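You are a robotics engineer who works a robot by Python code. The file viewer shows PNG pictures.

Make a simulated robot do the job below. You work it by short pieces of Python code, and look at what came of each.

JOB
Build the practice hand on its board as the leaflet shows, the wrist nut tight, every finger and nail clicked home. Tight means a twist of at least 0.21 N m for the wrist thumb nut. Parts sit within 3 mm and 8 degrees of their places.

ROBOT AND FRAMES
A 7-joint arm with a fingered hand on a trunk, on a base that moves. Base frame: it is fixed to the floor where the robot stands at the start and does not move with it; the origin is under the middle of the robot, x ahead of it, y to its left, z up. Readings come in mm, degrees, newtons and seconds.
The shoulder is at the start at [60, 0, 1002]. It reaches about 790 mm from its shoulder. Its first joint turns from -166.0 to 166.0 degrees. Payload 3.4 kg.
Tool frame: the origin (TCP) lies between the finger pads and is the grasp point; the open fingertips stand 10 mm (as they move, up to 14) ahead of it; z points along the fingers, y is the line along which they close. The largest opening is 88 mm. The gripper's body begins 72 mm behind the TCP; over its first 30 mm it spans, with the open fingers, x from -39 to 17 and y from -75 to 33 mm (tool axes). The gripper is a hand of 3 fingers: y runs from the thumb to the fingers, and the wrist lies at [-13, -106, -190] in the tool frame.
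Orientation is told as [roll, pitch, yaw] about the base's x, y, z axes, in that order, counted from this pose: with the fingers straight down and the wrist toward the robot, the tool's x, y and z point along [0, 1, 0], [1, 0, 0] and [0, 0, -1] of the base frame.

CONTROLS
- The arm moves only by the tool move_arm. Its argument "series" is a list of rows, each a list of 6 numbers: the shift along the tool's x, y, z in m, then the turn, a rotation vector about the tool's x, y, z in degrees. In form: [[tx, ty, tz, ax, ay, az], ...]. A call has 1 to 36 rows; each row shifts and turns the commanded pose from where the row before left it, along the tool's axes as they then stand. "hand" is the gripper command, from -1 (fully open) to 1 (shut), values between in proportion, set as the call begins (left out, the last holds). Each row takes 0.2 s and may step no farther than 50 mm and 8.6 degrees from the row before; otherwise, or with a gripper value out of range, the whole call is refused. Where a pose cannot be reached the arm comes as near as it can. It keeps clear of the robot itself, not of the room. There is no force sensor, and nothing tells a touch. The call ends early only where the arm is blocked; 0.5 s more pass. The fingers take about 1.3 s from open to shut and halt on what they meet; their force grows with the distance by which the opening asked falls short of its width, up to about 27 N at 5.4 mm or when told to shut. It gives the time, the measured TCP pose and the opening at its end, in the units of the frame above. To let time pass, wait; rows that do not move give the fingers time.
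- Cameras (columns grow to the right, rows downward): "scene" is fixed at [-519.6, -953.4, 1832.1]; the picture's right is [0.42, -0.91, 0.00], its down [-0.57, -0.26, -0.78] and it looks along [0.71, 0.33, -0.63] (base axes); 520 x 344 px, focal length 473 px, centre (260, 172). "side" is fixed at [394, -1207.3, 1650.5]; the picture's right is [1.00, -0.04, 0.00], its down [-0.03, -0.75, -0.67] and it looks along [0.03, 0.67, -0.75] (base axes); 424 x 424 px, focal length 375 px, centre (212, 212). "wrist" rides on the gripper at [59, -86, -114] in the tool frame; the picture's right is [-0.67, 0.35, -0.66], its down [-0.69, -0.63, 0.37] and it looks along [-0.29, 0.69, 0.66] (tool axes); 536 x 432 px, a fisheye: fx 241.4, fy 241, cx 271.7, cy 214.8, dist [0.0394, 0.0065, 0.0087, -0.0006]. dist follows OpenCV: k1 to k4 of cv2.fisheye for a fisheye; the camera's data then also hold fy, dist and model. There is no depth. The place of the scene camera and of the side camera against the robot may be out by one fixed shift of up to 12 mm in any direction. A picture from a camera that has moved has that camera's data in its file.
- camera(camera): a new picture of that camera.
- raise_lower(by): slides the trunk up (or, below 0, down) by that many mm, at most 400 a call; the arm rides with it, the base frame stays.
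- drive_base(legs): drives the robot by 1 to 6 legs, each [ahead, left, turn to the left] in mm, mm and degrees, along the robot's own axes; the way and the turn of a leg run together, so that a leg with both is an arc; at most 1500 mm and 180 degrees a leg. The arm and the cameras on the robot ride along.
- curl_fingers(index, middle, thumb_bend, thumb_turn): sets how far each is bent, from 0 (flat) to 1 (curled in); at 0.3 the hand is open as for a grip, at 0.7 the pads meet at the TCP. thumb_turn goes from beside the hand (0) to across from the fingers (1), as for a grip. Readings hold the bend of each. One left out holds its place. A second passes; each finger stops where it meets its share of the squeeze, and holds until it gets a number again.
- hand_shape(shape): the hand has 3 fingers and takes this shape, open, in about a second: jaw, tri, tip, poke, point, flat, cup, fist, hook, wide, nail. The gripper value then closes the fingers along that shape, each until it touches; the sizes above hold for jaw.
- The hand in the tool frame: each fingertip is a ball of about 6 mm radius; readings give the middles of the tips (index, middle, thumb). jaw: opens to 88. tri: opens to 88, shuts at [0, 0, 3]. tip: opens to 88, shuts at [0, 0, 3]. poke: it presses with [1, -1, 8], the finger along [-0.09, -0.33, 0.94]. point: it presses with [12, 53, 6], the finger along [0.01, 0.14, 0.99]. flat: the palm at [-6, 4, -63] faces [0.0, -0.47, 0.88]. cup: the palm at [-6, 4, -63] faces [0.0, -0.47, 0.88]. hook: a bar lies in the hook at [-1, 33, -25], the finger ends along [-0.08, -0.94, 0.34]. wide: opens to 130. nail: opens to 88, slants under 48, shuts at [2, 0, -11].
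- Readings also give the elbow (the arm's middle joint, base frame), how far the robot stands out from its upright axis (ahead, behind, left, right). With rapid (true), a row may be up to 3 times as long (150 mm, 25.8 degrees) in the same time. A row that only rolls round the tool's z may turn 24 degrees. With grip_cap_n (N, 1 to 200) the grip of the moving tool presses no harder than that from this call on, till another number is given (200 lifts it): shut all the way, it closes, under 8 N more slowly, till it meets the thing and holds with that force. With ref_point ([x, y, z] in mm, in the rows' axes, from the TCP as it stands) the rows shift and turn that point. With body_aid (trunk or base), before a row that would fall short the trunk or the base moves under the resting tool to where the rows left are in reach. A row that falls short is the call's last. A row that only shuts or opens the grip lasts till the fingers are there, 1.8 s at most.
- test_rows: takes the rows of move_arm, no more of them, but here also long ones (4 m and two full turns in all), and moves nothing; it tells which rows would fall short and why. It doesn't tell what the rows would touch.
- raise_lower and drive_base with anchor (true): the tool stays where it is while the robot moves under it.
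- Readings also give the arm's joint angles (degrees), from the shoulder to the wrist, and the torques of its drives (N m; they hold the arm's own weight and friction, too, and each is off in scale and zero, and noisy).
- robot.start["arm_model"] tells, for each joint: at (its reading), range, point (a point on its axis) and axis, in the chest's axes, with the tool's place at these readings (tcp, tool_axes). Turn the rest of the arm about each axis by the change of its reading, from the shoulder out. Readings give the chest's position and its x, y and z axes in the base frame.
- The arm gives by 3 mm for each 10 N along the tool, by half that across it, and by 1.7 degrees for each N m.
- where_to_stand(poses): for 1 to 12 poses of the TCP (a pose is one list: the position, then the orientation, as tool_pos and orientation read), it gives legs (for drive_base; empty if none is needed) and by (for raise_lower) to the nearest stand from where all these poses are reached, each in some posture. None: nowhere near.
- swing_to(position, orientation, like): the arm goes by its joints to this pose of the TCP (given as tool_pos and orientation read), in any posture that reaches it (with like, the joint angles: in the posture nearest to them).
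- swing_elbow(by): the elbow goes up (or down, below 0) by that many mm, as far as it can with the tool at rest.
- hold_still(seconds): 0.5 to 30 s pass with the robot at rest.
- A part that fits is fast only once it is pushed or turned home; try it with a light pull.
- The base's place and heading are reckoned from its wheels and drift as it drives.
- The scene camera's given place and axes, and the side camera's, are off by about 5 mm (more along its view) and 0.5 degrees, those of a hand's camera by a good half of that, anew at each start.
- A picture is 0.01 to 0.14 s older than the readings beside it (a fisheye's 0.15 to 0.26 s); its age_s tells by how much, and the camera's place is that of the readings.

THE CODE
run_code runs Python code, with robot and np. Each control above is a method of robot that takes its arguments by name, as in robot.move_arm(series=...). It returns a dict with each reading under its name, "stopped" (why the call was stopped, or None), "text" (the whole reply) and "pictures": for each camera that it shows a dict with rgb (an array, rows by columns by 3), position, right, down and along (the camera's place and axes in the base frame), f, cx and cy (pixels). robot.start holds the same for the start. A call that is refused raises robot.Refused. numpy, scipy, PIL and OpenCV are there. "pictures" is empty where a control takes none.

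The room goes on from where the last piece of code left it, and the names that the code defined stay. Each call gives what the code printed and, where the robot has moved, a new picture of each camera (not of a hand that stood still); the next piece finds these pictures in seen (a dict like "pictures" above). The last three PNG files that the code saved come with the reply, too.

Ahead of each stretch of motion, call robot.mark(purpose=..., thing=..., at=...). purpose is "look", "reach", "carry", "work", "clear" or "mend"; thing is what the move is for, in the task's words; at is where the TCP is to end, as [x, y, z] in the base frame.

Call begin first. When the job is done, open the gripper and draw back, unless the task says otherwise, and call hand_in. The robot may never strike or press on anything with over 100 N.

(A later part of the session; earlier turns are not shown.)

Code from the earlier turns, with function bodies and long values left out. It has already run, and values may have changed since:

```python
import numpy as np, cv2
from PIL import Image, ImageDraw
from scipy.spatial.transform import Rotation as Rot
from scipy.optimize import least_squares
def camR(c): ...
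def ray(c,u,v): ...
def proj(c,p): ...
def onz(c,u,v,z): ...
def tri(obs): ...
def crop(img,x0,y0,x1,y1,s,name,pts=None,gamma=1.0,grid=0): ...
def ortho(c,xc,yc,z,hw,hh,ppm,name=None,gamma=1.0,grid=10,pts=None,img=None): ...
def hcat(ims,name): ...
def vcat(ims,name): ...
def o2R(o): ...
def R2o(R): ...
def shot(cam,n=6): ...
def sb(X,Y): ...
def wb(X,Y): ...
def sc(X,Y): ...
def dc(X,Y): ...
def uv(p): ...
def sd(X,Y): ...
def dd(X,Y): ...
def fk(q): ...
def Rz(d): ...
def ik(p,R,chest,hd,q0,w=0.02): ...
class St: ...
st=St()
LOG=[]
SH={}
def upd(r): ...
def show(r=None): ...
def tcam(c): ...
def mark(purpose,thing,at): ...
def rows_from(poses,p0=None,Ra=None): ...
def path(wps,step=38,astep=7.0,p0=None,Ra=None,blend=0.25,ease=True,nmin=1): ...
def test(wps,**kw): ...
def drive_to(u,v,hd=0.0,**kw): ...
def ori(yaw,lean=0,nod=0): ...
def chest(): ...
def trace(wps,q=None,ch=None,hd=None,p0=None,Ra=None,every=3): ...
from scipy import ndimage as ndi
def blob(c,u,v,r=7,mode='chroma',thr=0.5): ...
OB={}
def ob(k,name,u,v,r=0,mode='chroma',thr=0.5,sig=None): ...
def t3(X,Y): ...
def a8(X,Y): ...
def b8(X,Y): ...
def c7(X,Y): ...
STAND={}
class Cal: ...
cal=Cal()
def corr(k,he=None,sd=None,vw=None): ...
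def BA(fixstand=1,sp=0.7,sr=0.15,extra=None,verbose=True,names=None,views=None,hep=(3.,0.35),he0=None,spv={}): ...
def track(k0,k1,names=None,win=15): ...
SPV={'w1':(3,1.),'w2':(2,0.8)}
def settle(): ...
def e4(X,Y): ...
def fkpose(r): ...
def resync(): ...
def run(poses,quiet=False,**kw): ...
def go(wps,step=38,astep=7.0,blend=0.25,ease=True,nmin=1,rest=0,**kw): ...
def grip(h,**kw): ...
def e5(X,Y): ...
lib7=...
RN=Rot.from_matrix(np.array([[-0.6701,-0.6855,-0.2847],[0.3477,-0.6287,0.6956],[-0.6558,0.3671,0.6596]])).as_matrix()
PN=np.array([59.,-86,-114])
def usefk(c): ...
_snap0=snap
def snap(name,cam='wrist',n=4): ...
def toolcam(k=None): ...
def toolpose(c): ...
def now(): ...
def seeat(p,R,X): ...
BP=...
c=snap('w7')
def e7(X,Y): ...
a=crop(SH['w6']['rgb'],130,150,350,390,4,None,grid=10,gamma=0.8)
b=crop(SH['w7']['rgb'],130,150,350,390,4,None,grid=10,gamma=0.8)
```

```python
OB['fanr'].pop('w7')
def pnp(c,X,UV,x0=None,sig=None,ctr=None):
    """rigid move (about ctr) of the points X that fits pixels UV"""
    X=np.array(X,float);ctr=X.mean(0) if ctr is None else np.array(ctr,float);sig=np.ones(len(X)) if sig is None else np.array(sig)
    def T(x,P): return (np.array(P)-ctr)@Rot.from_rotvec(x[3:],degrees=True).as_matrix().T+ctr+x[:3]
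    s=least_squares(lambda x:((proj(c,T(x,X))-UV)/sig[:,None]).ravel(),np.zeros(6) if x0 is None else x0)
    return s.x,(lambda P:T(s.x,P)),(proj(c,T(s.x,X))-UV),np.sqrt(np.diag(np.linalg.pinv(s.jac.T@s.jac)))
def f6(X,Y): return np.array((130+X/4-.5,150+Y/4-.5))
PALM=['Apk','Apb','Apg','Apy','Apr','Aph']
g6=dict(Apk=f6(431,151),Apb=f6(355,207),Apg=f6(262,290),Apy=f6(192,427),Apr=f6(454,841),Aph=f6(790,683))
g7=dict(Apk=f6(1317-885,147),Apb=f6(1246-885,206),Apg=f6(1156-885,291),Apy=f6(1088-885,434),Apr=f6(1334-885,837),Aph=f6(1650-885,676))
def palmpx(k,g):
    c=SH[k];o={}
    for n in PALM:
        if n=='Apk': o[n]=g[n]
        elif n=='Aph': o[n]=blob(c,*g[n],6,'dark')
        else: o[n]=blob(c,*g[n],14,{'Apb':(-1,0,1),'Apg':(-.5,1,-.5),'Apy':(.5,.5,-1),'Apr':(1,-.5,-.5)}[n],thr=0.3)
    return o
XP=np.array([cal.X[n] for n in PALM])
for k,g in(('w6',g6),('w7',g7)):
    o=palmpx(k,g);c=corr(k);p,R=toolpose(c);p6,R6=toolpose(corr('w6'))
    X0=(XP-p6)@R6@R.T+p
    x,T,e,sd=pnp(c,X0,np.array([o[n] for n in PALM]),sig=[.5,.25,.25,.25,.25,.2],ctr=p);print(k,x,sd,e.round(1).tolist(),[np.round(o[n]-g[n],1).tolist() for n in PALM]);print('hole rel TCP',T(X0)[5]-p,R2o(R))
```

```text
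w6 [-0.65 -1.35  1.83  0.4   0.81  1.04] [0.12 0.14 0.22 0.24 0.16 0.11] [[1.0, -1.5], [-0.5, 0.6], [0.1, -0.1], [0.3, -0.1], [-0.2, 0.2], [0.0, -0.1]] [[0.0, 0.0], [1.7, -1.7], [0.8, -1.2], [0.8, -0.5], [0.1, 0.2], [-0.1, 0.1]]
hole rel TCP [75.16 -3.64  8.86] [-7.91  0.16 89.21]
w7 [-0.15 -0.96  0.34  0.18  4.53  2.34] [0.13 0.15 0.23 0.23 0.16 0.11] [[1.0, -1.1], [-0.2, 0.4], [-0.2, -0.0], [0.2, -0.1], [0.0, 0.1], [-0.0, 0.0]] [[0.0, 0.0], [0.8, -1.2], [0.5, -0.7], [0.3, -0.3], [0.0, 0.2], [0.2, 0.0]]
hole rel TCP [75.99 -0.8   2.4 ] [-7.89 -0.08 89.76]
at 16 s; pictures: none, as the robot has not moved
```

```python
BP=np.array([[873,236,835],[873,236,797],[809,236,807],[907,124,797],[910,310,799],[780,160,797],[690,200,797],[712,290,797]])
for p in([785,315,872],[790,300,865],[795,290,860]): print(p,seeat(np.array(p),ori(90,12),BP).round().tolist())
q=trace([([735,130,918],ori(90,11)),([783,312,875],ori(90,12))])
print(test([([735,130,918],ori(90,11)),([783,312,875],ori(90,12))])['text'])
go([([735,130,918],ori(89,11)),([783,312,878],ori(88,12))],step=34,rest=2);settle()
c=snap('w8');crop(c['rgb'],20,60,420,432,3,'a.png',grid=20,gamma=0.6,pts=list(proj(corr('w8'),BP)))
```

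```text
[785, 315, 872] [[250.0, 406.0], [219.0, 393.0], [171.0, 366.0], [193.0, 510.0], [271.0, 342.0], [75.0, 437.0], [-13.0, 297.0], [111.0, 221.0]]
[790, 300, 865] [[260.0, 389.0], [227.0, 379.0], [181.0, 348.0], [201.0, 499.0], [278.0, 328.0], [82.0, 419.0], [-3.0, 271.0], [124.0, 200.0]]
[795, 290, 860] [[266.0, 377.0], [232.0, 368.0], [186.0, 334.0], [205.0, 492.0], [283.0, 319.0], [85.0, 406.0], [2.0, 250.0], [131.0, 184.0]]
0 [655. -56. 930.] [  42.   34.   11.   78.   29.   84. -131.] 0.0 elb [ 381.   -8. 1201.] wr [ 640. -162. 1120.]
3 [695.  36. 924.] [  33.   32.   15.   83.   31.   74. -124.] 0.0 elb [ 391.   20. 1207.] wr [ 675.  -70. 1113.]
6 [735. 136. 915.] [  22.   35.   17.   81.   32.   64. -114.] 0.0 elb [ 414.   48. 1199.] wr [ 712.   30. 1104.]
9 [763. 237. 893.] [   9.   42.   18.   74.   30.   56. -105.] 0.0 elb [ 444.   83. 1176.] wr [ 738.  132. 1081.]
12 [783. 312. 875.] [ -1.  50.  17.  63.  27.  53. -97.] 0.0 elb [ 467.  119. 1145.] wr [ 756.  206. 1063.]
every row is in reach
fingertips at the last pose, as now bent (base frame): [[853.0, 78.0, 872.0], [867.0, 73.0, 875.0], [829.0, -12.0, 875.0]]
t 20.3 stop None p [784.31 311.85 877.4 ] o [-12.1  -0.1  87.8] w 0.0 wide bend [0.73, 0.72, 0.73, 1.0]
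   q [ -0.6  49.8  18.1  63.1  25.4  51.4 -93.6] elbow [ 465.6   115.48 1145.9 ] base [185.28  99.95] 0.9 chest z 1002.6 tq [-0.13, -12.44, 1.64, -5.22, 0.38, -0.09, 0.06]
   read-cmd [ 1.31 -0.15 -0.6 ] [ 0.1 -0.1 -0.2]
at 21 s; pictures: scene, wrist, side, a.png
```

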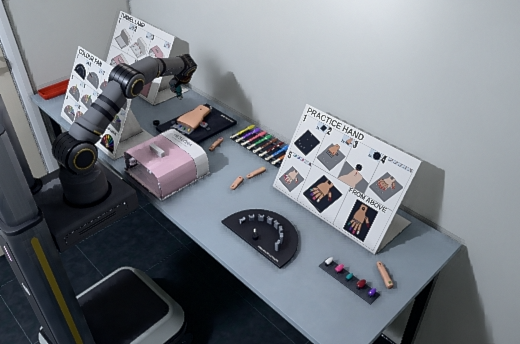

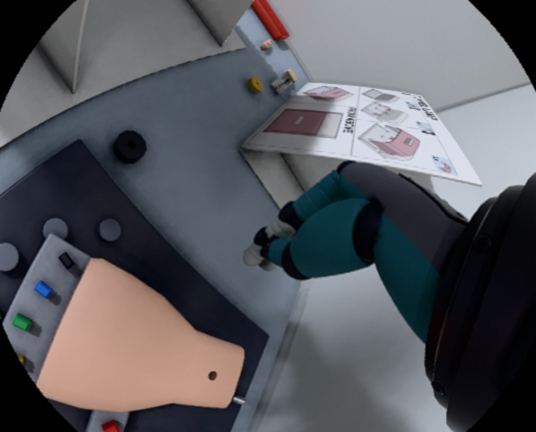

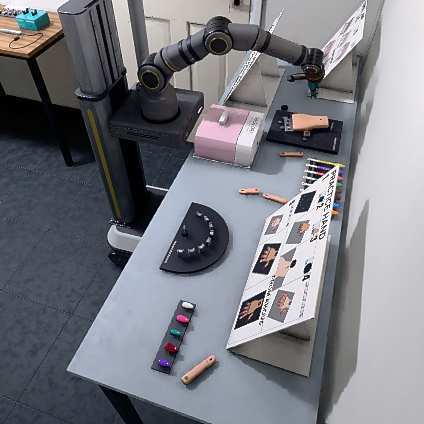

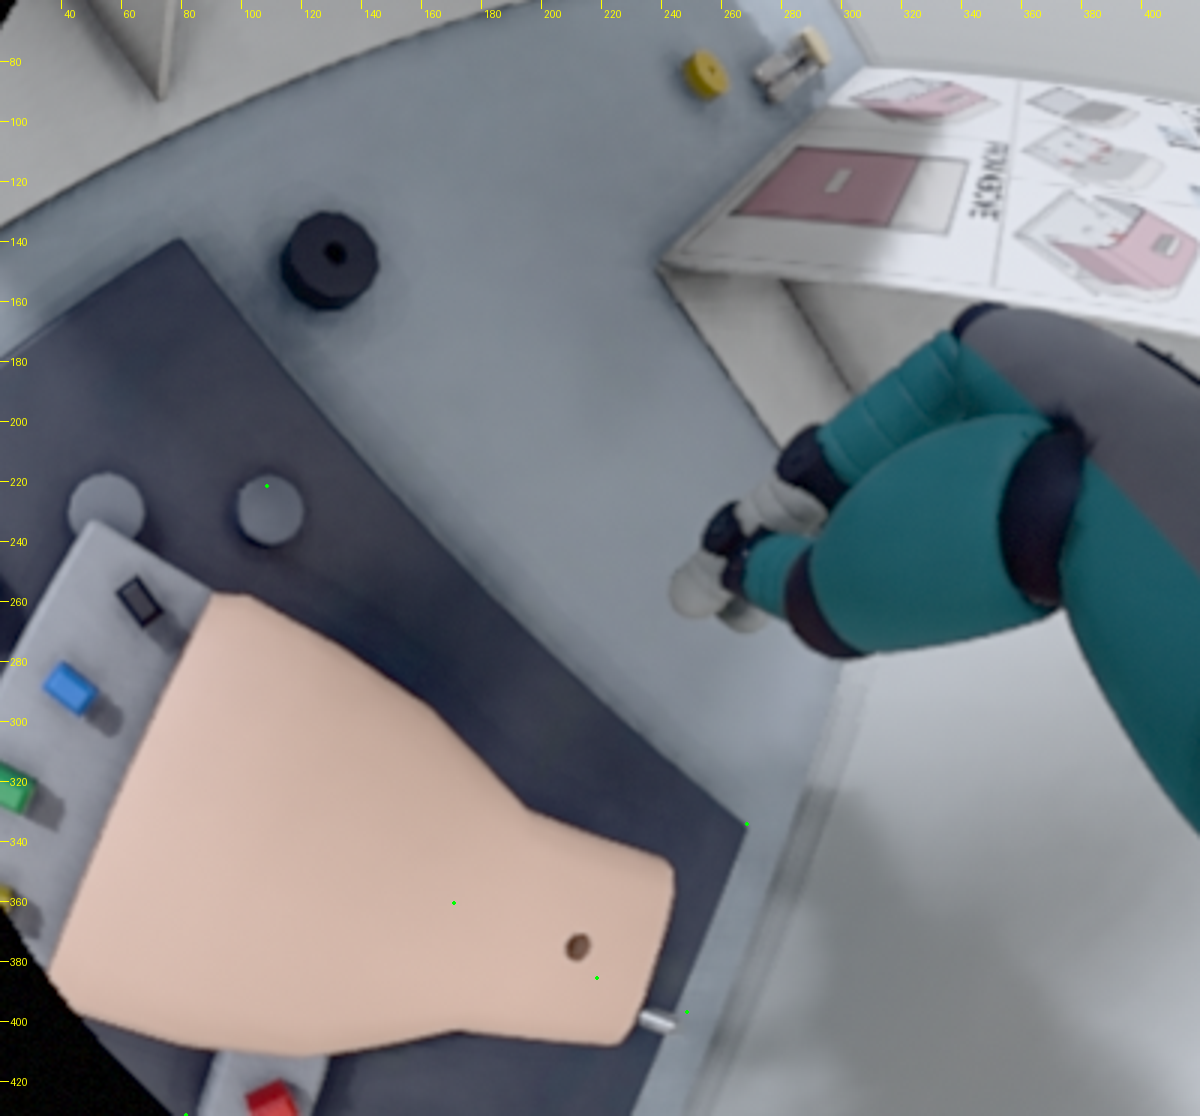

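```python
d1=snap('d1','side');s1=snap('s1','scene')
a=crop(SH['d0']['rgb'],260,95,350,160,9,None,gamma=0.7,grid=10);b=crop(d1['rgb'],260,95,350,160,9,None,gamma=0.7,grid=10)
c_=crop(SH['s0']['rgb'],150,95,240,160,9,None,gamma=0.7,grid=10);d_=crop(s1['rgb'],150,95,240,160,9,None,gamma=0.7,grid=10)
vcat([hcat([a,b],None),hcat([c_,d_],None)],'a.png')
crop(SH['w8']['rgb'],0,200,140,432,6,'b.png',grid=10,gamma=0.6)
crop(SH['w8']['rgb'],170,320,290,432,9,'c.png',grid=10,gamma=0.7)
print([ (l['time_s'],l['joint torques']) for l in LOG[-8:]])
```

```text
[(9.3, [-0.14, -9.34, 0.26, -4.11, 0.19, 0.37, 0.02]), (10.5, [-0.07, -9.39, 0.65, -4.03, 0.17, 0.28, -0.02]), (12.1, [-0.83, -8.8, 0.6, -2.77, 0.16, 0.37, 0.06]), (12.6, [-0.29, -9.13, 0.41, -3.51, 0.11, -0.01, 0.01]), (15.2, [0.21, -11.43, 1.19, -5.29, 0.6, 0.21, -0.06]), (15.7, [-0.13, -11.15, 1.21, -5.32, 0.55, 0.29, -0.01]), (20.3, [-0.13, -12.44, 1.64, -5.22, 0.38, -0.09, 0.06]), (20.8, [-0.13, -11.91, 1.73, -5.04, 0.37, -0.14, 0.02])]
at 21 s; pictures: a.png, b.png, c.png
```

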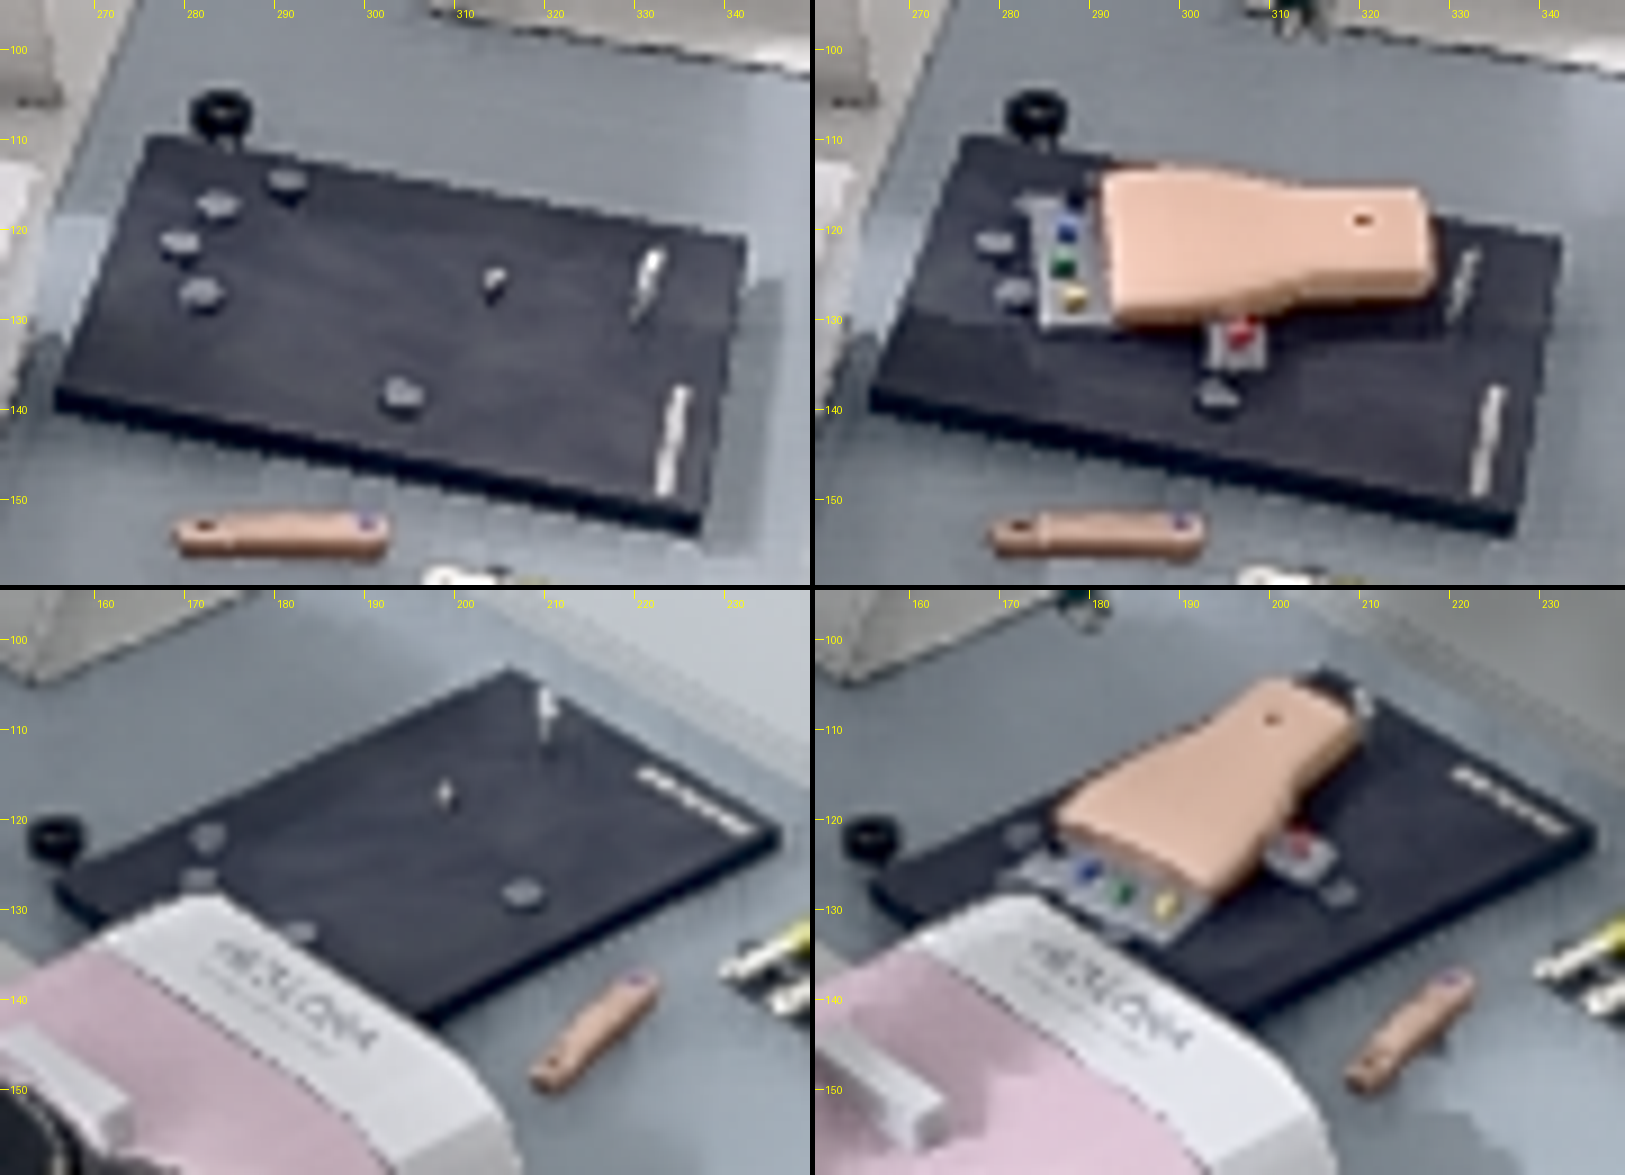

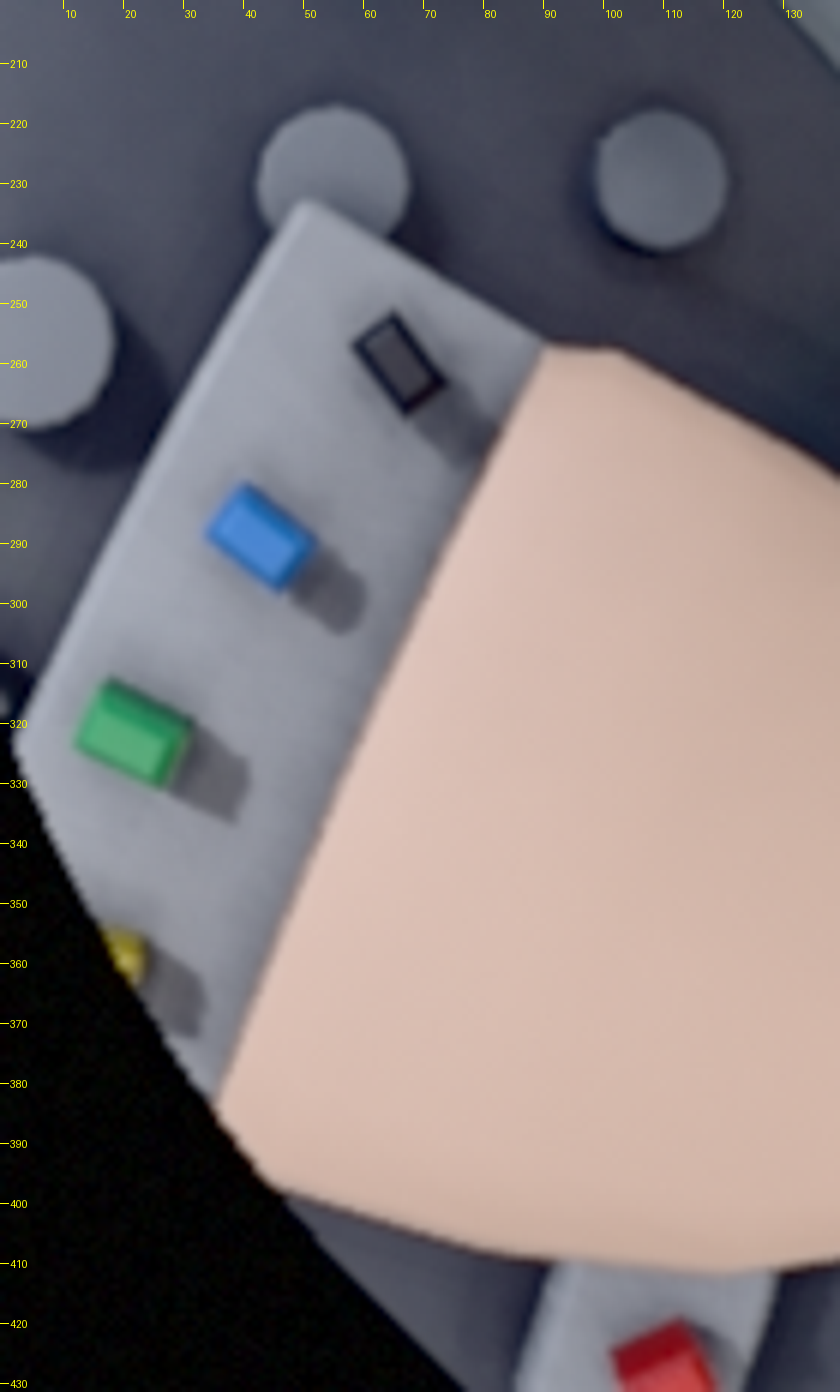

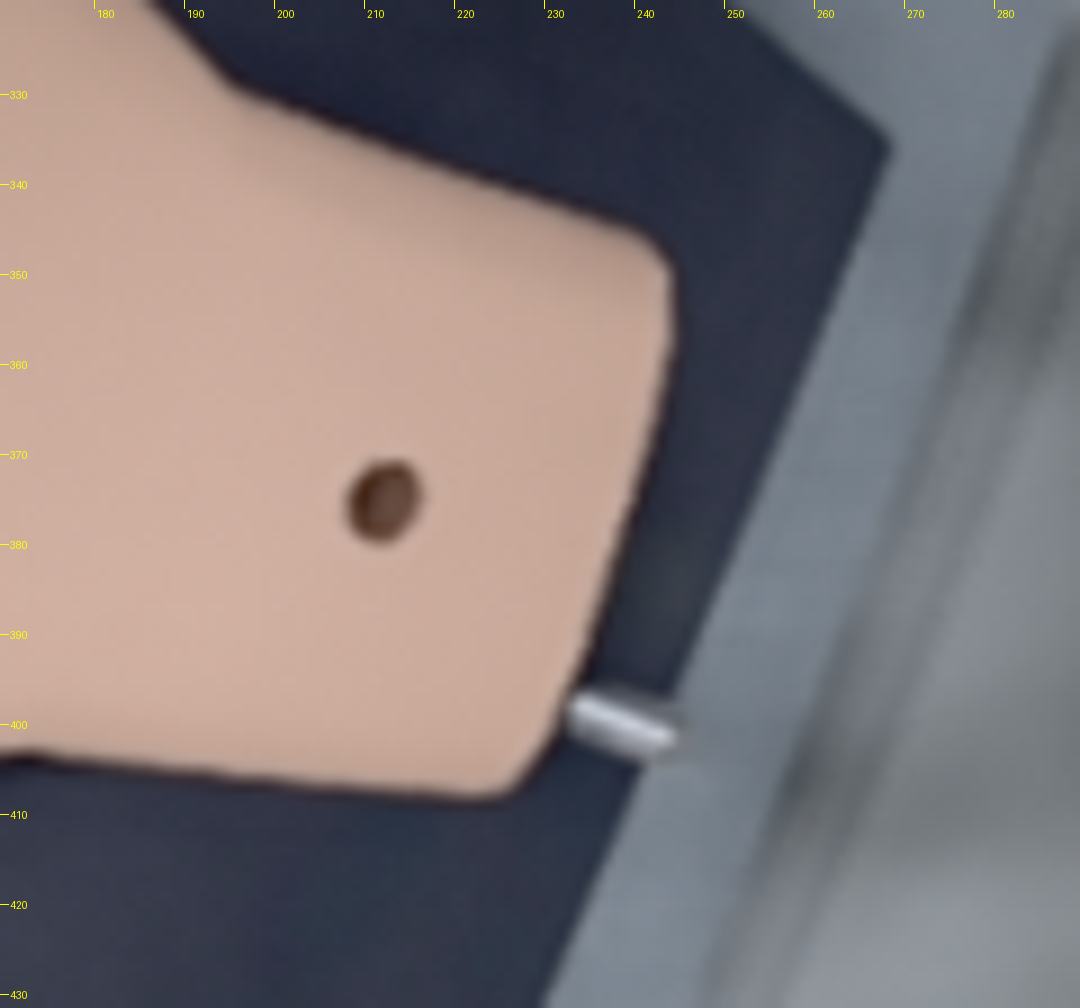

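```python
def dz(X,Y): return (260+X/9-.5,95+Y/9-.5)
def sz(X,Y): return (150+X/9-.5,95+(Y-590)/9-.5)
def e8(X,Y): return (20+X/3-.5,60+Y/3-.5)
def b6(X,Y): return (X/6-.5,200+Y/6-.5)
def c9(X,Y): return (170+X/9-.5,320+Y/9-.5)
def b4(X,Y): return (30+X/4-.5,50+Y/4-.5)
M={'pad5':dict(w8=b6(661,179),w7=b4(1078,433),d0=dz(287,180),s0=sz(208,835),w1=t3(188,73),w0=wb(503,182)),
'pad4':dict(w8=b6(333,182),w7=b4(1038,418),d0=dz(217,203),s0=sz(199,879),w1=t3(178,92)),
'pad3':dict(w8=b6(31,342),w7=b4(1006,430),d0=dz(180,241)),
'pad2':dict(w7=b4(1003,490),d0=dz(200,291),s0=sz(298,931)),
'pad1':dict(d0=dz(403,392),s0=sz(522,891),w1=t3(341,152),w2=t3(768,384),w0=wb(645,306)),
'boardlb':dict(w8=c9(895,146),d0=dz(748,237),s0=sz(510,667)),
'boardlf':dict(w8=e8(180,237),d0=dz(149,135),s0=sz(53,883),w1=t3(101,67)),
'boardrf':dict(d0=dz(54,392)),
'btop':dict(w8=c9(672,738),d0=dz(657,255),s0=sz(546,692),w0=wb(690,222),w1=t3(366,64),w2=t3(826,338)),
'Anut':dict(w8=e8(330,261)),'tunr':dict(w8=(481.5,184)),'tunb':dict(w8=e8(655,265),w7=b4(1160,368),d0=dc(472,526),s0=sc(520,525)),
'ynut':dict(w8=e8(706,74),w7=b4(1152,245),d0=dc(408,403)),
}
for n,d in M.items():
    for k,p in d.items(): ob(k,n,*p,sig=0.5)
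BA(spv=SPV,sp=0.7,sr=0.1)
for n in('Aph','Apg','pad1','pad2','pad3','pad4','pad5','btop','bpin','boardrb','boardlb','boardlf','Anut','tunb','ynut','fanr'): print(n,cal.X[n],cal.sd[n])
XP=np.array([cal.X[n] for n in PALM]);c=corr('w8')
UVs=np.array([b6(399,364),b6(261,537),b6(134,733),blob(c,*c9(385,502),8,'dark'),b6(306,196),b6(668,1368)])
X0=np.array([cal.X[n] for n in('Apk','Apb','Apg','Aph','Apll','Apr')]);off=np.array([835,250,825])-cal.X['Aph']
x,T,e,sd=pnp(c,X0+off,UVs,sig=[.3,.3,.3,.2,1,1.5],ctr=cal.X['Aph']+off);print(x,sd,e)
TP=lambda P:T(np.array(P)+off)
print(TP(XP))
print(proj(corr('d0'),TP(XP)),[dz(X-815,Y) for X,Y in[(1076,196),(1068,232),(1063,265),(1073,297),(1241,334),(1363,219)]])
ortho(c,770,245,812,75,120,5,'a.png',gamma=0.7)
```

```text
cost 69.1 n 300 he [ 0.96  0.84  1.28 -0.33  0.36  0.15] +- [2.27 1.66 2.23 0.11 0.12 0.12]
{0: array([-1.4 , -6.26,  0.37])}
d0 [ 6.96  0.01  3.72 -0.31 -0.29 -0.12] rms 0.38 []
s0 [ -1.65 -11.3    4.28  -0.2    0.09   0.3 ] rms 0.46 []
w0 [-0.   -0.   -0.05  0.02 -0.02  0.  ] rms 0.47 []
w1 [ 1.68 -2.38  0.27  0.04  0.12 -0.1 ] rms 0.39 []
w2 [-2.84 -0.2   2.59  0.1   0.14 -1.96] rms 0.48 [('lamph', [-0.8, -1.4])]
w3b [ 0.12  0.12 -0.3   0.01 -0.02  0.  ] rms 0.45 []
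w4 [ 0.24 -0.   -0.47  0.   -0.01 -0.02] rms 0.30 []
w5 [-0.1   0.7   1.16  0.07  0.05 -0.01] rms 0.37 []
w7 [ 0.26 -0.8  -0.59 -0.07 -0.05  0.03] rms 0.82 [('Anut', [1.8, -1.7])]
w8 [-0.29  0.19 -0.12 -0.03  0.   -0.01] rms 0.20 []
Aph [ 545.1  -160.24  806.58] [1.68 1.64 2.96]
Apg [ 423.65 -168.2   793.22] [1.58 1.64 3.02]
pad1 [783.31 149.2  806.6 ] [2.48 2.47 3.35]
pad2 [693.23 190.57 809.53] [2.24 4.36 4.09]
pad3 [679.45 224.64 807.93] [1.73 1.81 3.12]
pad4 [689.93 257.11 807.51] [1.74 1.84 3.1 ]
pad5 [715.51 283.98 806.39] [1.77 1.89 3.14]
btop [870.16 230.49 835.49] [2.07 1.89 3.11]
bpin [809.54 232.8  810.1 ] [2.85 3.03 3.53]
boardrb [906.74 120.76 798.66] [2.88 2.6  3.45]
boardlb [910.2  307.58 801.13] [2.41 2.13 3.3 ]
boardlf [651.29 314.33 800.92] [1.81 1.98 3.29]
Anut [678.08 350.94 790.37] [1.82 2.08 3.22]
tunb [752.26 466.9  794.34] [2.17 4.37 4.14]
ynut [697.21 603.36 794.07] [2.14 8.2  4.87]
fanr [ 574.69  262.13 1047.66] [2.4  4.12 3.06]
[ -9.93 -11.05  13.11   6.35  -3.34  13.63] [0.21 0.14 0.35 1.2  0.57 0.17] [[ 0.14 -0.24]
 [-0.02  0.21]
 [-0.01 -0.07]
 [ 0.01 -0.01]
 [-0.95  1.25]
 [-1.35  0.11]]
[[707.35 247.11 820.15]
 [707.95 226.06 818.37]
 [709.73 204.66 815.45]
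 [718.15 184.29 814.17]
 [786.64 175.64 815.95]
 [825.07 238.95 838.11]]
[[288.37 116.58]
 [287.57 120.09]
 [287.01 124.02]
 [288.32 127.81]
 [306.57 132.04]
 [320.29 119.09]] [(288.5, 116.27777777777777), (287.6111111111111, 120.27777777777777), (287.05555555555554, 123.94444444444444), (288.1666666666667, 127.5), (306.8333333333333, 131.61111111111111), (320.3888888888889, 118.83333333333333)]
at 21 s; pictures: a.png
```

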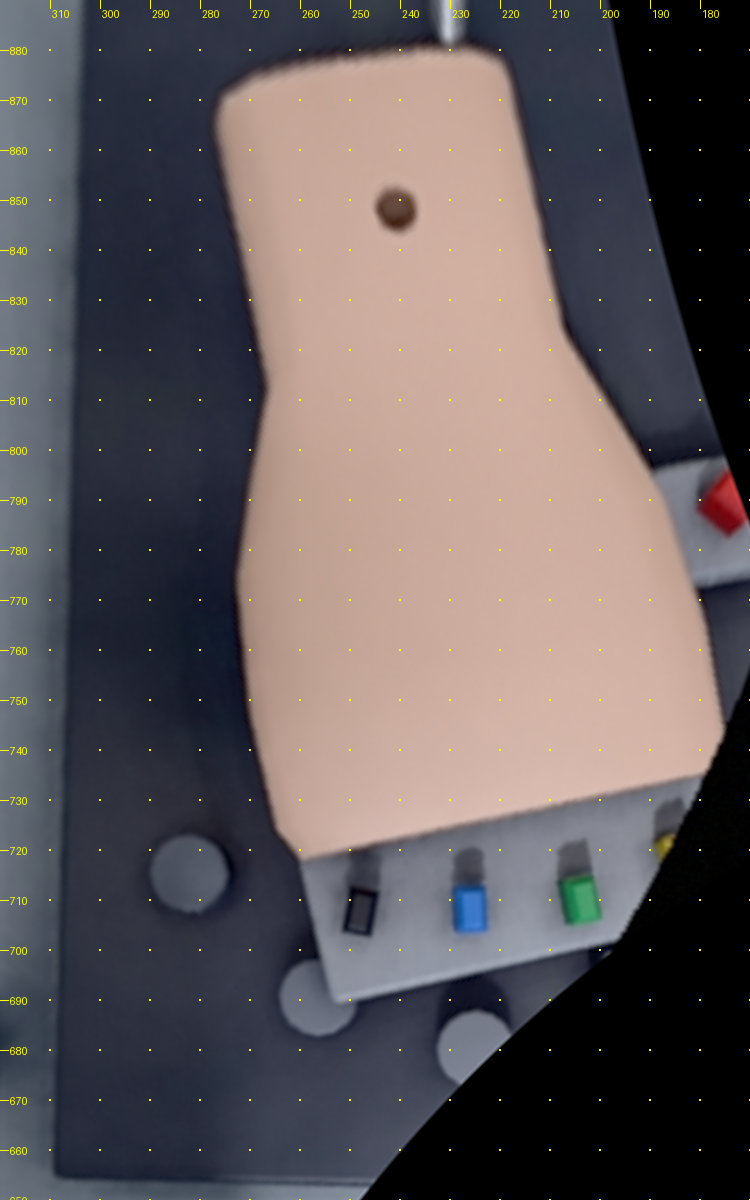

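```python
def planeview(c,o,ex,ey,hw,hh,ppm,name=None,gamma=1.0,grid=5,pts=None):
    W=int(2*hw*ppm);H=int(2*hh*ppm);xs=-hw+(np.arange(W)+.5)/ppm;ys=hh-(np.arange(H)+.5)/ppm;X,Y=np.meshgrid(xs,ys)
    P=np.array(o,float)+X[...,None]*np.array(ex,float)+Y[...,None]*np.array(ey,float);uv_=proj(c,P).astype(np.float32)
    a=cv2.remap(c['rgb'].astype(np.float32),uv_[...,0],uv_[...,1],cv2.INTER_CUBIC).clip(0,255);a=255*(a/255)**gamma
    im=Image.fromarray(a.astype(np.uint8));d=ImageDraw.Draw(im)
    if grid:
        for x in np.arange(-int(hw/grid)*grid,hw,grid):
            d.text(((x+hw)*ppm,0),'%d'%x,fill=(255,255,0))
            for y in np.arange(-int(hh/grid)*grid,hh,grid):
                A,B=(x+hw)*ppm,(hh-y)*ppm;d.ellipse([A-.8,B-.8,A+.8,B+.8],fill=(255,255,0) if x or y else (255,0,0))
        for y in np.arange(-int(hh/grid)*grid,hh,grid): d.text((0,(hh-y)*ppm-5),'%d'%y,fill=(255,255,0))
    if pts is not None:
        for p in pts:
            A=((np.array(p)-o)@np.array(ex)+hw)*ppm;B=(hh-(np.array(p)-o)@np.array(ey))*ppm;d.ellipse([A-1.5,B-1.5,A+1.5,B+1.5],fill=(0,255,0))
    if name: im.save(name)
    return im
vcat([planeview(corr(k),[442,-158,790],[-0.016,-1,0],[0,0,1],50,22,12) for k in('w5','w4')],'a.png')
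vcat([planeview(corr(k),[500,-195,790],[1,0,0],[0,0,1],90,28,7) for k in('w5','w6','d0')],'b.png')
for k in('w5',): print(onz(corr(k),*e5(356,668),783))
```

```text
[ 445.63 -195.23  783.  ]
at 21 s; pictures: a.png, b.png
```

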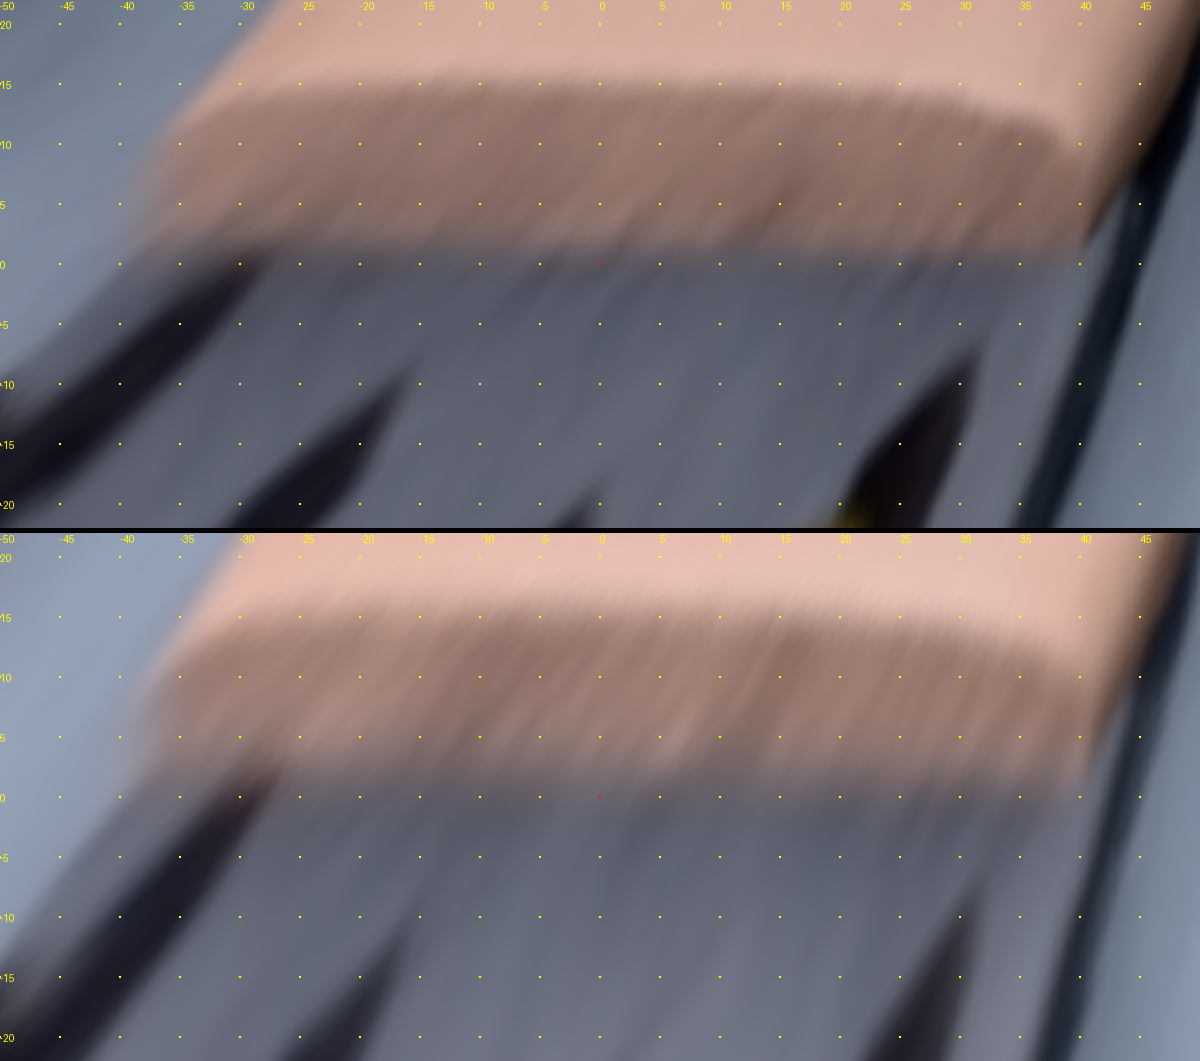

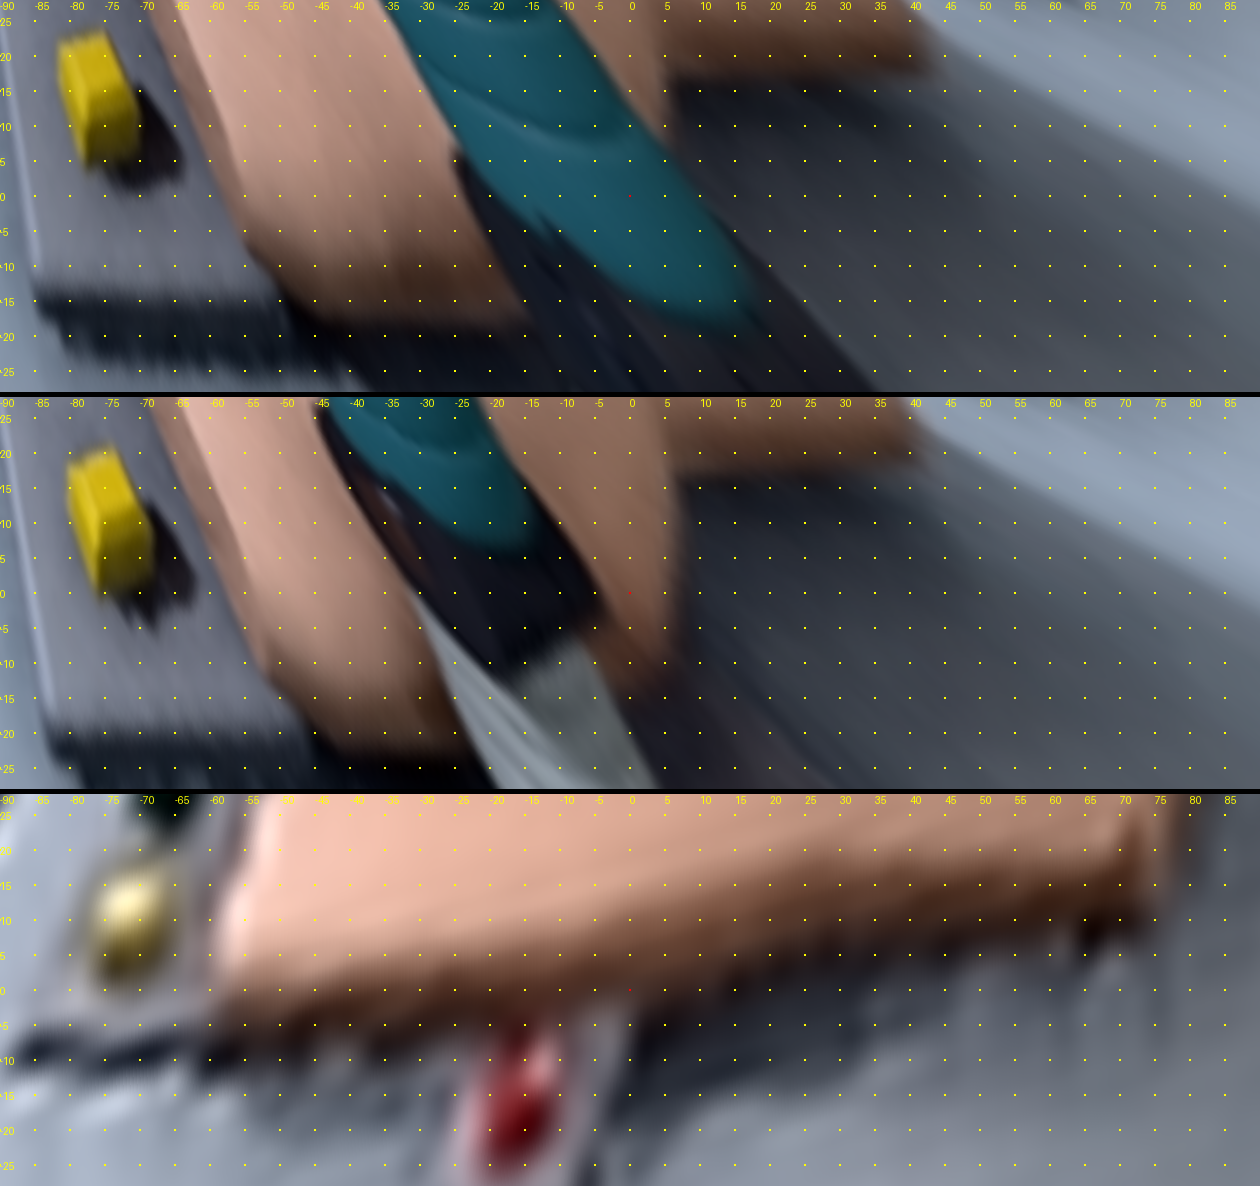

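```python
Rpalm=Rot.from_rotvec(x[3:],degrees=True).as_matrix()
Rg=Rpalm@ori(89.15,25);pg=TP([[527,-160,801]])[0];print(pg,R2o(Rg))
pre=pg+[-8,6,36]
q=trace([(pre,Rg),(pg,None)])
print(test([(pre,Rg),(pg,None)])['text'])
print(test([([853,231,856],ori(88.6,27)),([853,231,817],None)])['text'])
mark('mend','palm',pg)
upd(robot.hand_shape(shape='jaw'))
go([(pre+[-5,25,8],Rg),(pre,None)],step=25,astep=6,rest=2,hand=-0.6);settle();print(st.r['fingertips'])
c=snap('w9');crop(c['rgb'],20,60,420,432,3,'a.png',grid=20,gamma=0.6,pts=list(proj(corr('w9'),np.array([cal.X[n] for n in('pad1','pad2','pad3','pad4','pad5','btop','boardlb','boardlf','Anut')])))+list(proj(corr('w9'),TP(XP))))
```

```text
[807.7  235.64 831.32] [-28.99  -5.95 103.01]
0 [786. 305. 876.] [  2.  49.  20.  66.  26.  50. -98.] 0.0 elb [ 465.  109. 1149.] wr [ 752.  196. 1062.]
3 [798. 253. 864.] [  17.   51.   30.   72.   32.   48. -127.] 0.0 elb [ 465.   56. 1142.] wr [ 749.  120. 1029.]
5 [808. 236. 831.] [  20.   58.   31.   69.   32.   48. -135.] 0.0 elb [ 476.   42. 1117.] wr [757.  97. 992.]
every row is in reach
fingertips at the last pose, as now bent (base frame): [[835.0, -49.0, 829.0], [847.0, -45.0, 835.0], [840.0, -38.0, 835.0]]
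every row is in reach
fingertips at the last pose, as now bent (base frame): [[875.0, -68.0, 815.0], [888.0, -66.0, 820.0], [883.0, -58.0, 820.0]]
t 23.7 stop None p [800.31 240.43 868.5 ] o [-28.8  -6.2 102.7] w 69.4 jaw bend [0.38, 0.38, 0.4, 0.98]
   q [  18.7   51.6   29.2   71.3   34.7   50.6 -132.9] elbow [ 458.87   48.17 1139.8 ] base [185.28  99.95] 0.9 chest z 1002.5 tq [-0.09, -11.79, 2.37, -4.88, 0.35, 0.04, 0.1]
   read-cmd [ 0.61 -1.21  1.18] [ 0.2   0.24 -0.29]
[[5.0, 40.4, 4.2], [-9.2, 40.7, 3.2], [0.0, -42.2, 1.1]]
at 24 s; pictures: scene, wrist, side, a.png
```

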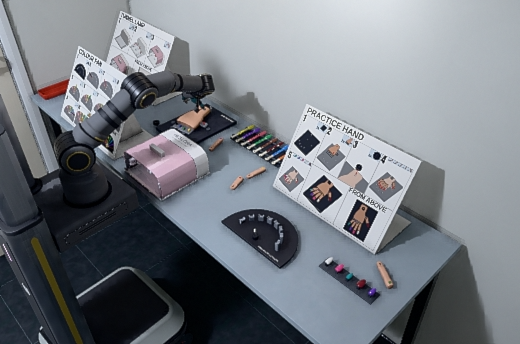

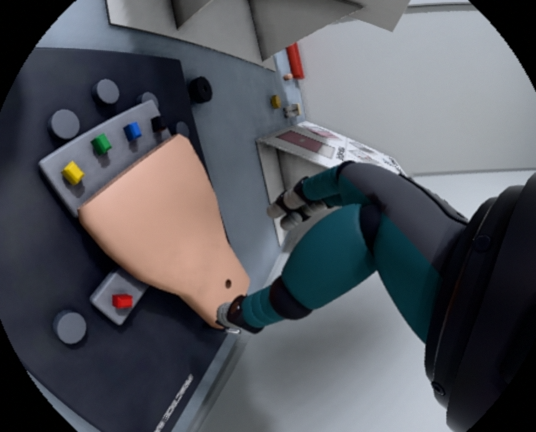

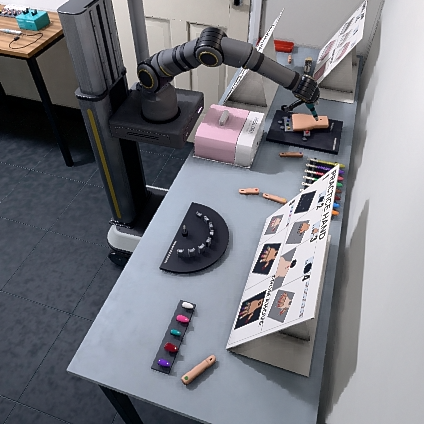

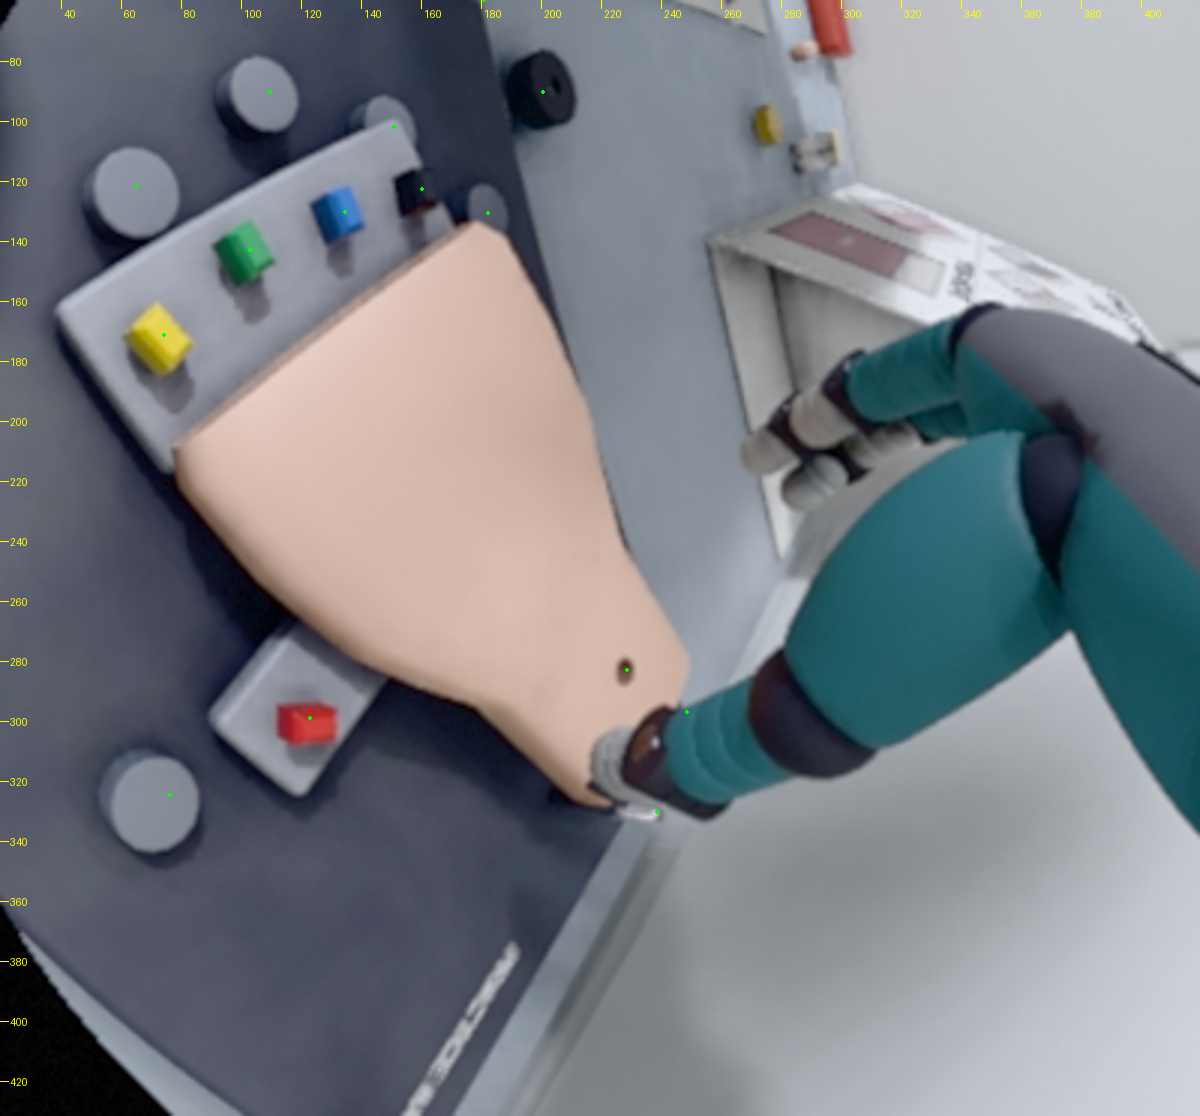

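```python
lib8=r'''
def edge1d(c,P,N,rng=3.0,pol=0,chan=None,sm=0.6):
    """for pixels P and unit normals N: offset of the strongest edge along N, and its strength (pol>0: brighter along N)"""
    img=c['rgb'].astype(np.float32)
    g=img.mean(2) if chan is None else (chan(img) if callable(chan) else img@np.array(chan,np.float32))
    g=cv2.GaussianBlur(g.astype(np.float32),(0,0),sm)
    t=np.arange(-rng,rng+.01,0.1);Q=P[:,None,:]+t[None,:,None]*N[:,None,:]
    pr=ndi.map_coordinates(g,[Q[...,1],Q[...,0]],order=3,mode='nearest');d=np.gradient(pr,0.1,axis=1)
    d=np.abs(d) if pol==0 else d*pol
    i=d.argmax(1);s=d.max(1);ok=(i>0)&(i<len(t)-1)
    return t[i],np.where(ok,s,0)
def circ(ctr,r,a): return np.array(ctr)+r*np.stack([np.cos(a),np.sin(a),0*a],-1)
def fitcirc(c,ctr,r,arc=(0,360),pol=-1,rng=3.0,fixr=False,chan=None,smin=1.5,n=48):
    ctr=np.array(ctr,float);a=np.radians(np.linspace(*arc,n,endpoint=False))
    for it in range(4):
        P=proj(c,circ(ctr,r,a));Tn=proj(c,circ(ctr,r,a+.01))-P;N=np.stack([Tn[:,1],-Tn[:,0]],-1);N/=np.linalg.norm(N,axis=1,keepdims=True)
        N*=np.sign(((proj(c,circ(ctr,r*1.05,a))-P)*N).sum(1))[:,None]
        t,s=edge1d(c,P,N,rng if it<2 else 1.5,pol,chan);E=P+t[:,None]*N;ok=s>smin
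        f=lambda x:(((proj(c,circ([x[0],x[1],ctr[2]],r if fixr else x[2],a))-E)*N).sum(1))[ok]
        o=least_squares(f,[ctr[0],ctr[1],r],loss='cauchy',f_scale=0.25);ctr[:2]=o.x[:2];r=r if fixr else o.x[2]
    return ctr,r,np.median(np.abs(o.fun)),ok.sum()
def edgepts(c,A,B,pol=0,rng=3.0,n=30,chan=None):
    X=np.linspace(np.array(A,float),np.array(B,float),n);P=proj(c,X);Tn=proj(c,X+(X[-1]-X[0])*1e-3)-P
    N=np.stack([Tn[:,1],-Tn[:,0]],-1);N/=np.linalg.norm(N,axis=1,keepdims=True)
    t,s=edge1d(c,P,N,rng,pol,chan);return P+t[:,None]*N,s
def fitline(c,A,B,**kw):
    E,s=edgepts(c,A,B,**kw);X=np.array([onz(c,*e,A[2]) for e in E[s>1.0]])[:,:2]
    d=np.array(B[:2],float)-A[:2];a0=np.arctan2(d[1],d[0]);m=X.mean(0)
    o=least_squares(lambda x:(X-m)@[-np.sin(x[0]),np.cos(x[0])]-x[1],[a0,0],loss='cauchy',f_scale=0.2)
    return np.degrees(o.x[0]),m+o.x[1]*np.array([-np.sin(o.x[0]),np.cos(o.x[0])]),np.median(np.abs(o.fun))
def pegpx(k,X,names=('Apk','Apb','Apg','Apy','Apr')):
    """centres of the coloured pegs near the projections of X"""
    c=corr(k);o={}
    for n,x in zip(names,X):
        p=proj(c,x);r=int(np.clip(241*8.5/np.linalg.norm(x-c['position'])+1,6,18))
        o[n]=blob(c,*p,r,'chroma',0.4) if n!='Apk' else blob(c,*p,r,'dark',0.62)
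    return o
'''
open('lib8.py','w').write(lib8);exec(lib8)
pg=TP([[529,-160,797.8]])[0]
go([(pg,Rg)],step=16,rest=2);settle();print(st.r['fingertips'])
c=snap('w10')
for k,arcs in{'w8':{'pad5':(0,360),'pad4':(60,270),'pad3':(-60,120)},'w9':{'pad1':(0,360),'pad2':(0,360),'pad3':(0,360)},'w10':{'pad1':(0,360),'pad2':(0,360),'pad3':(0,360)}}.items():
    for n,arc in arcs.items():
        g=cal.X[n].copy();g[2]=807
        if k=='w9': g=onz(corr(k),*{'pad1':e8(155,803),'pad2':e8(135,191),'pad3':e8(262,94)}[n],807);G9=globals().setdefault('G9',{});G9[n]=g
        if k=='w10': g=G9[n]
        print(k,n,fitcirc(corr(k),g,8,arc,rng=4))
c=corr('w10');crop(c['rgb'],20,30,420,432,3,'a.png',grid=20,gamma=0.6,pts=list(proj(c,np.array([cal.X[n] for n in('pad1','pad2','pad3','pad4','pad5','btop','boardlb','boardlf','Anut')])))+list(proj(c,TP(XP))))
hcat([crop(SH[k]['rgb'],*(proj(corr(k),cal.X['btop']).round()+[-35,-25]),*(proj(corr(k),cal.X['btop']).round()+[15,25]),10,None,grid=5,gamma=0.8) for k in('w8','w9','w10')],'b.png')
```

```text
t 25.7 stop None p [810.   235.45 827.7 ] o [-28.9  -6.2 102.8] w 69.4 jaw bend [0.38, 0.38, 0.4, 0.98]
   q [  18.    58.4   28.7   67.1   33.8   49.6 -135.5] elbow [ 477.66   47.44 1113.9 ] base [185.28  99.95] 0.9 chest z 1002.5 tq [-0.13, -12.4, 2.62, -4.24, 0.41, -0.06, 0.04]
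   read-cmd [ 0.22 -1.02 -0.59] [ 0.22  0.14 -0.2 ]
[[5.0, 40.4, 4.2], [-9.2, 40.7, 3.2], [0.0, -42.2, 1.1]]
w8 pad5 (array([715.65, 283.84, 807.  ]), np.float64(7.70661304665286), np.float64(0.09842139696487426), np.int64(48))
w8 pad4 (array([690.25, 257.02, 807.  ]), np.float64(7.883584471893914), np.float64(0.09406048615399668), np.int64(48))
w8 pad3 (array([679.34, 224.64, 807.  ]), np.float64(7.811672739897316), np.float64(0.07851140707958708), np.int64(48))
w9 pad1 (array([782.73, 146.33, 807.  ]), np.float64(7.86490535956106), np.float64(0.08042062139850037), np.int64(48))
w9 pad2 (array([693.57, 191.75, 807.  ]), np.float64(7.733947824447557), np.float64(0.10301668289007679), np.int64(48))
w9 pad3 (array([679.4 , 224.12, 807.  ]), np.float64(7.781351389857578), np.float64(0.09677101972136418), np.int64(48))
w10 pad1 (array([781.56, 147.01, 807.  ]), np.float64(7.797781274009684), np.float64(0.09770932123853472), np.int64(48))
w10 pad2 (array([692.88, 192.18, 807.  ]), np.float64(7.6713817436389595), np.float64(0.18716730288082195), np.int64(48))
w10 pad3 (array([678.56, 224.48, 807.  ]), np.float64(7.754888205268662), np.float64(0.10396903729634724), np.int64(48))
at 26 s; pictures: scene, wrist, side, a.png, b.png
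```

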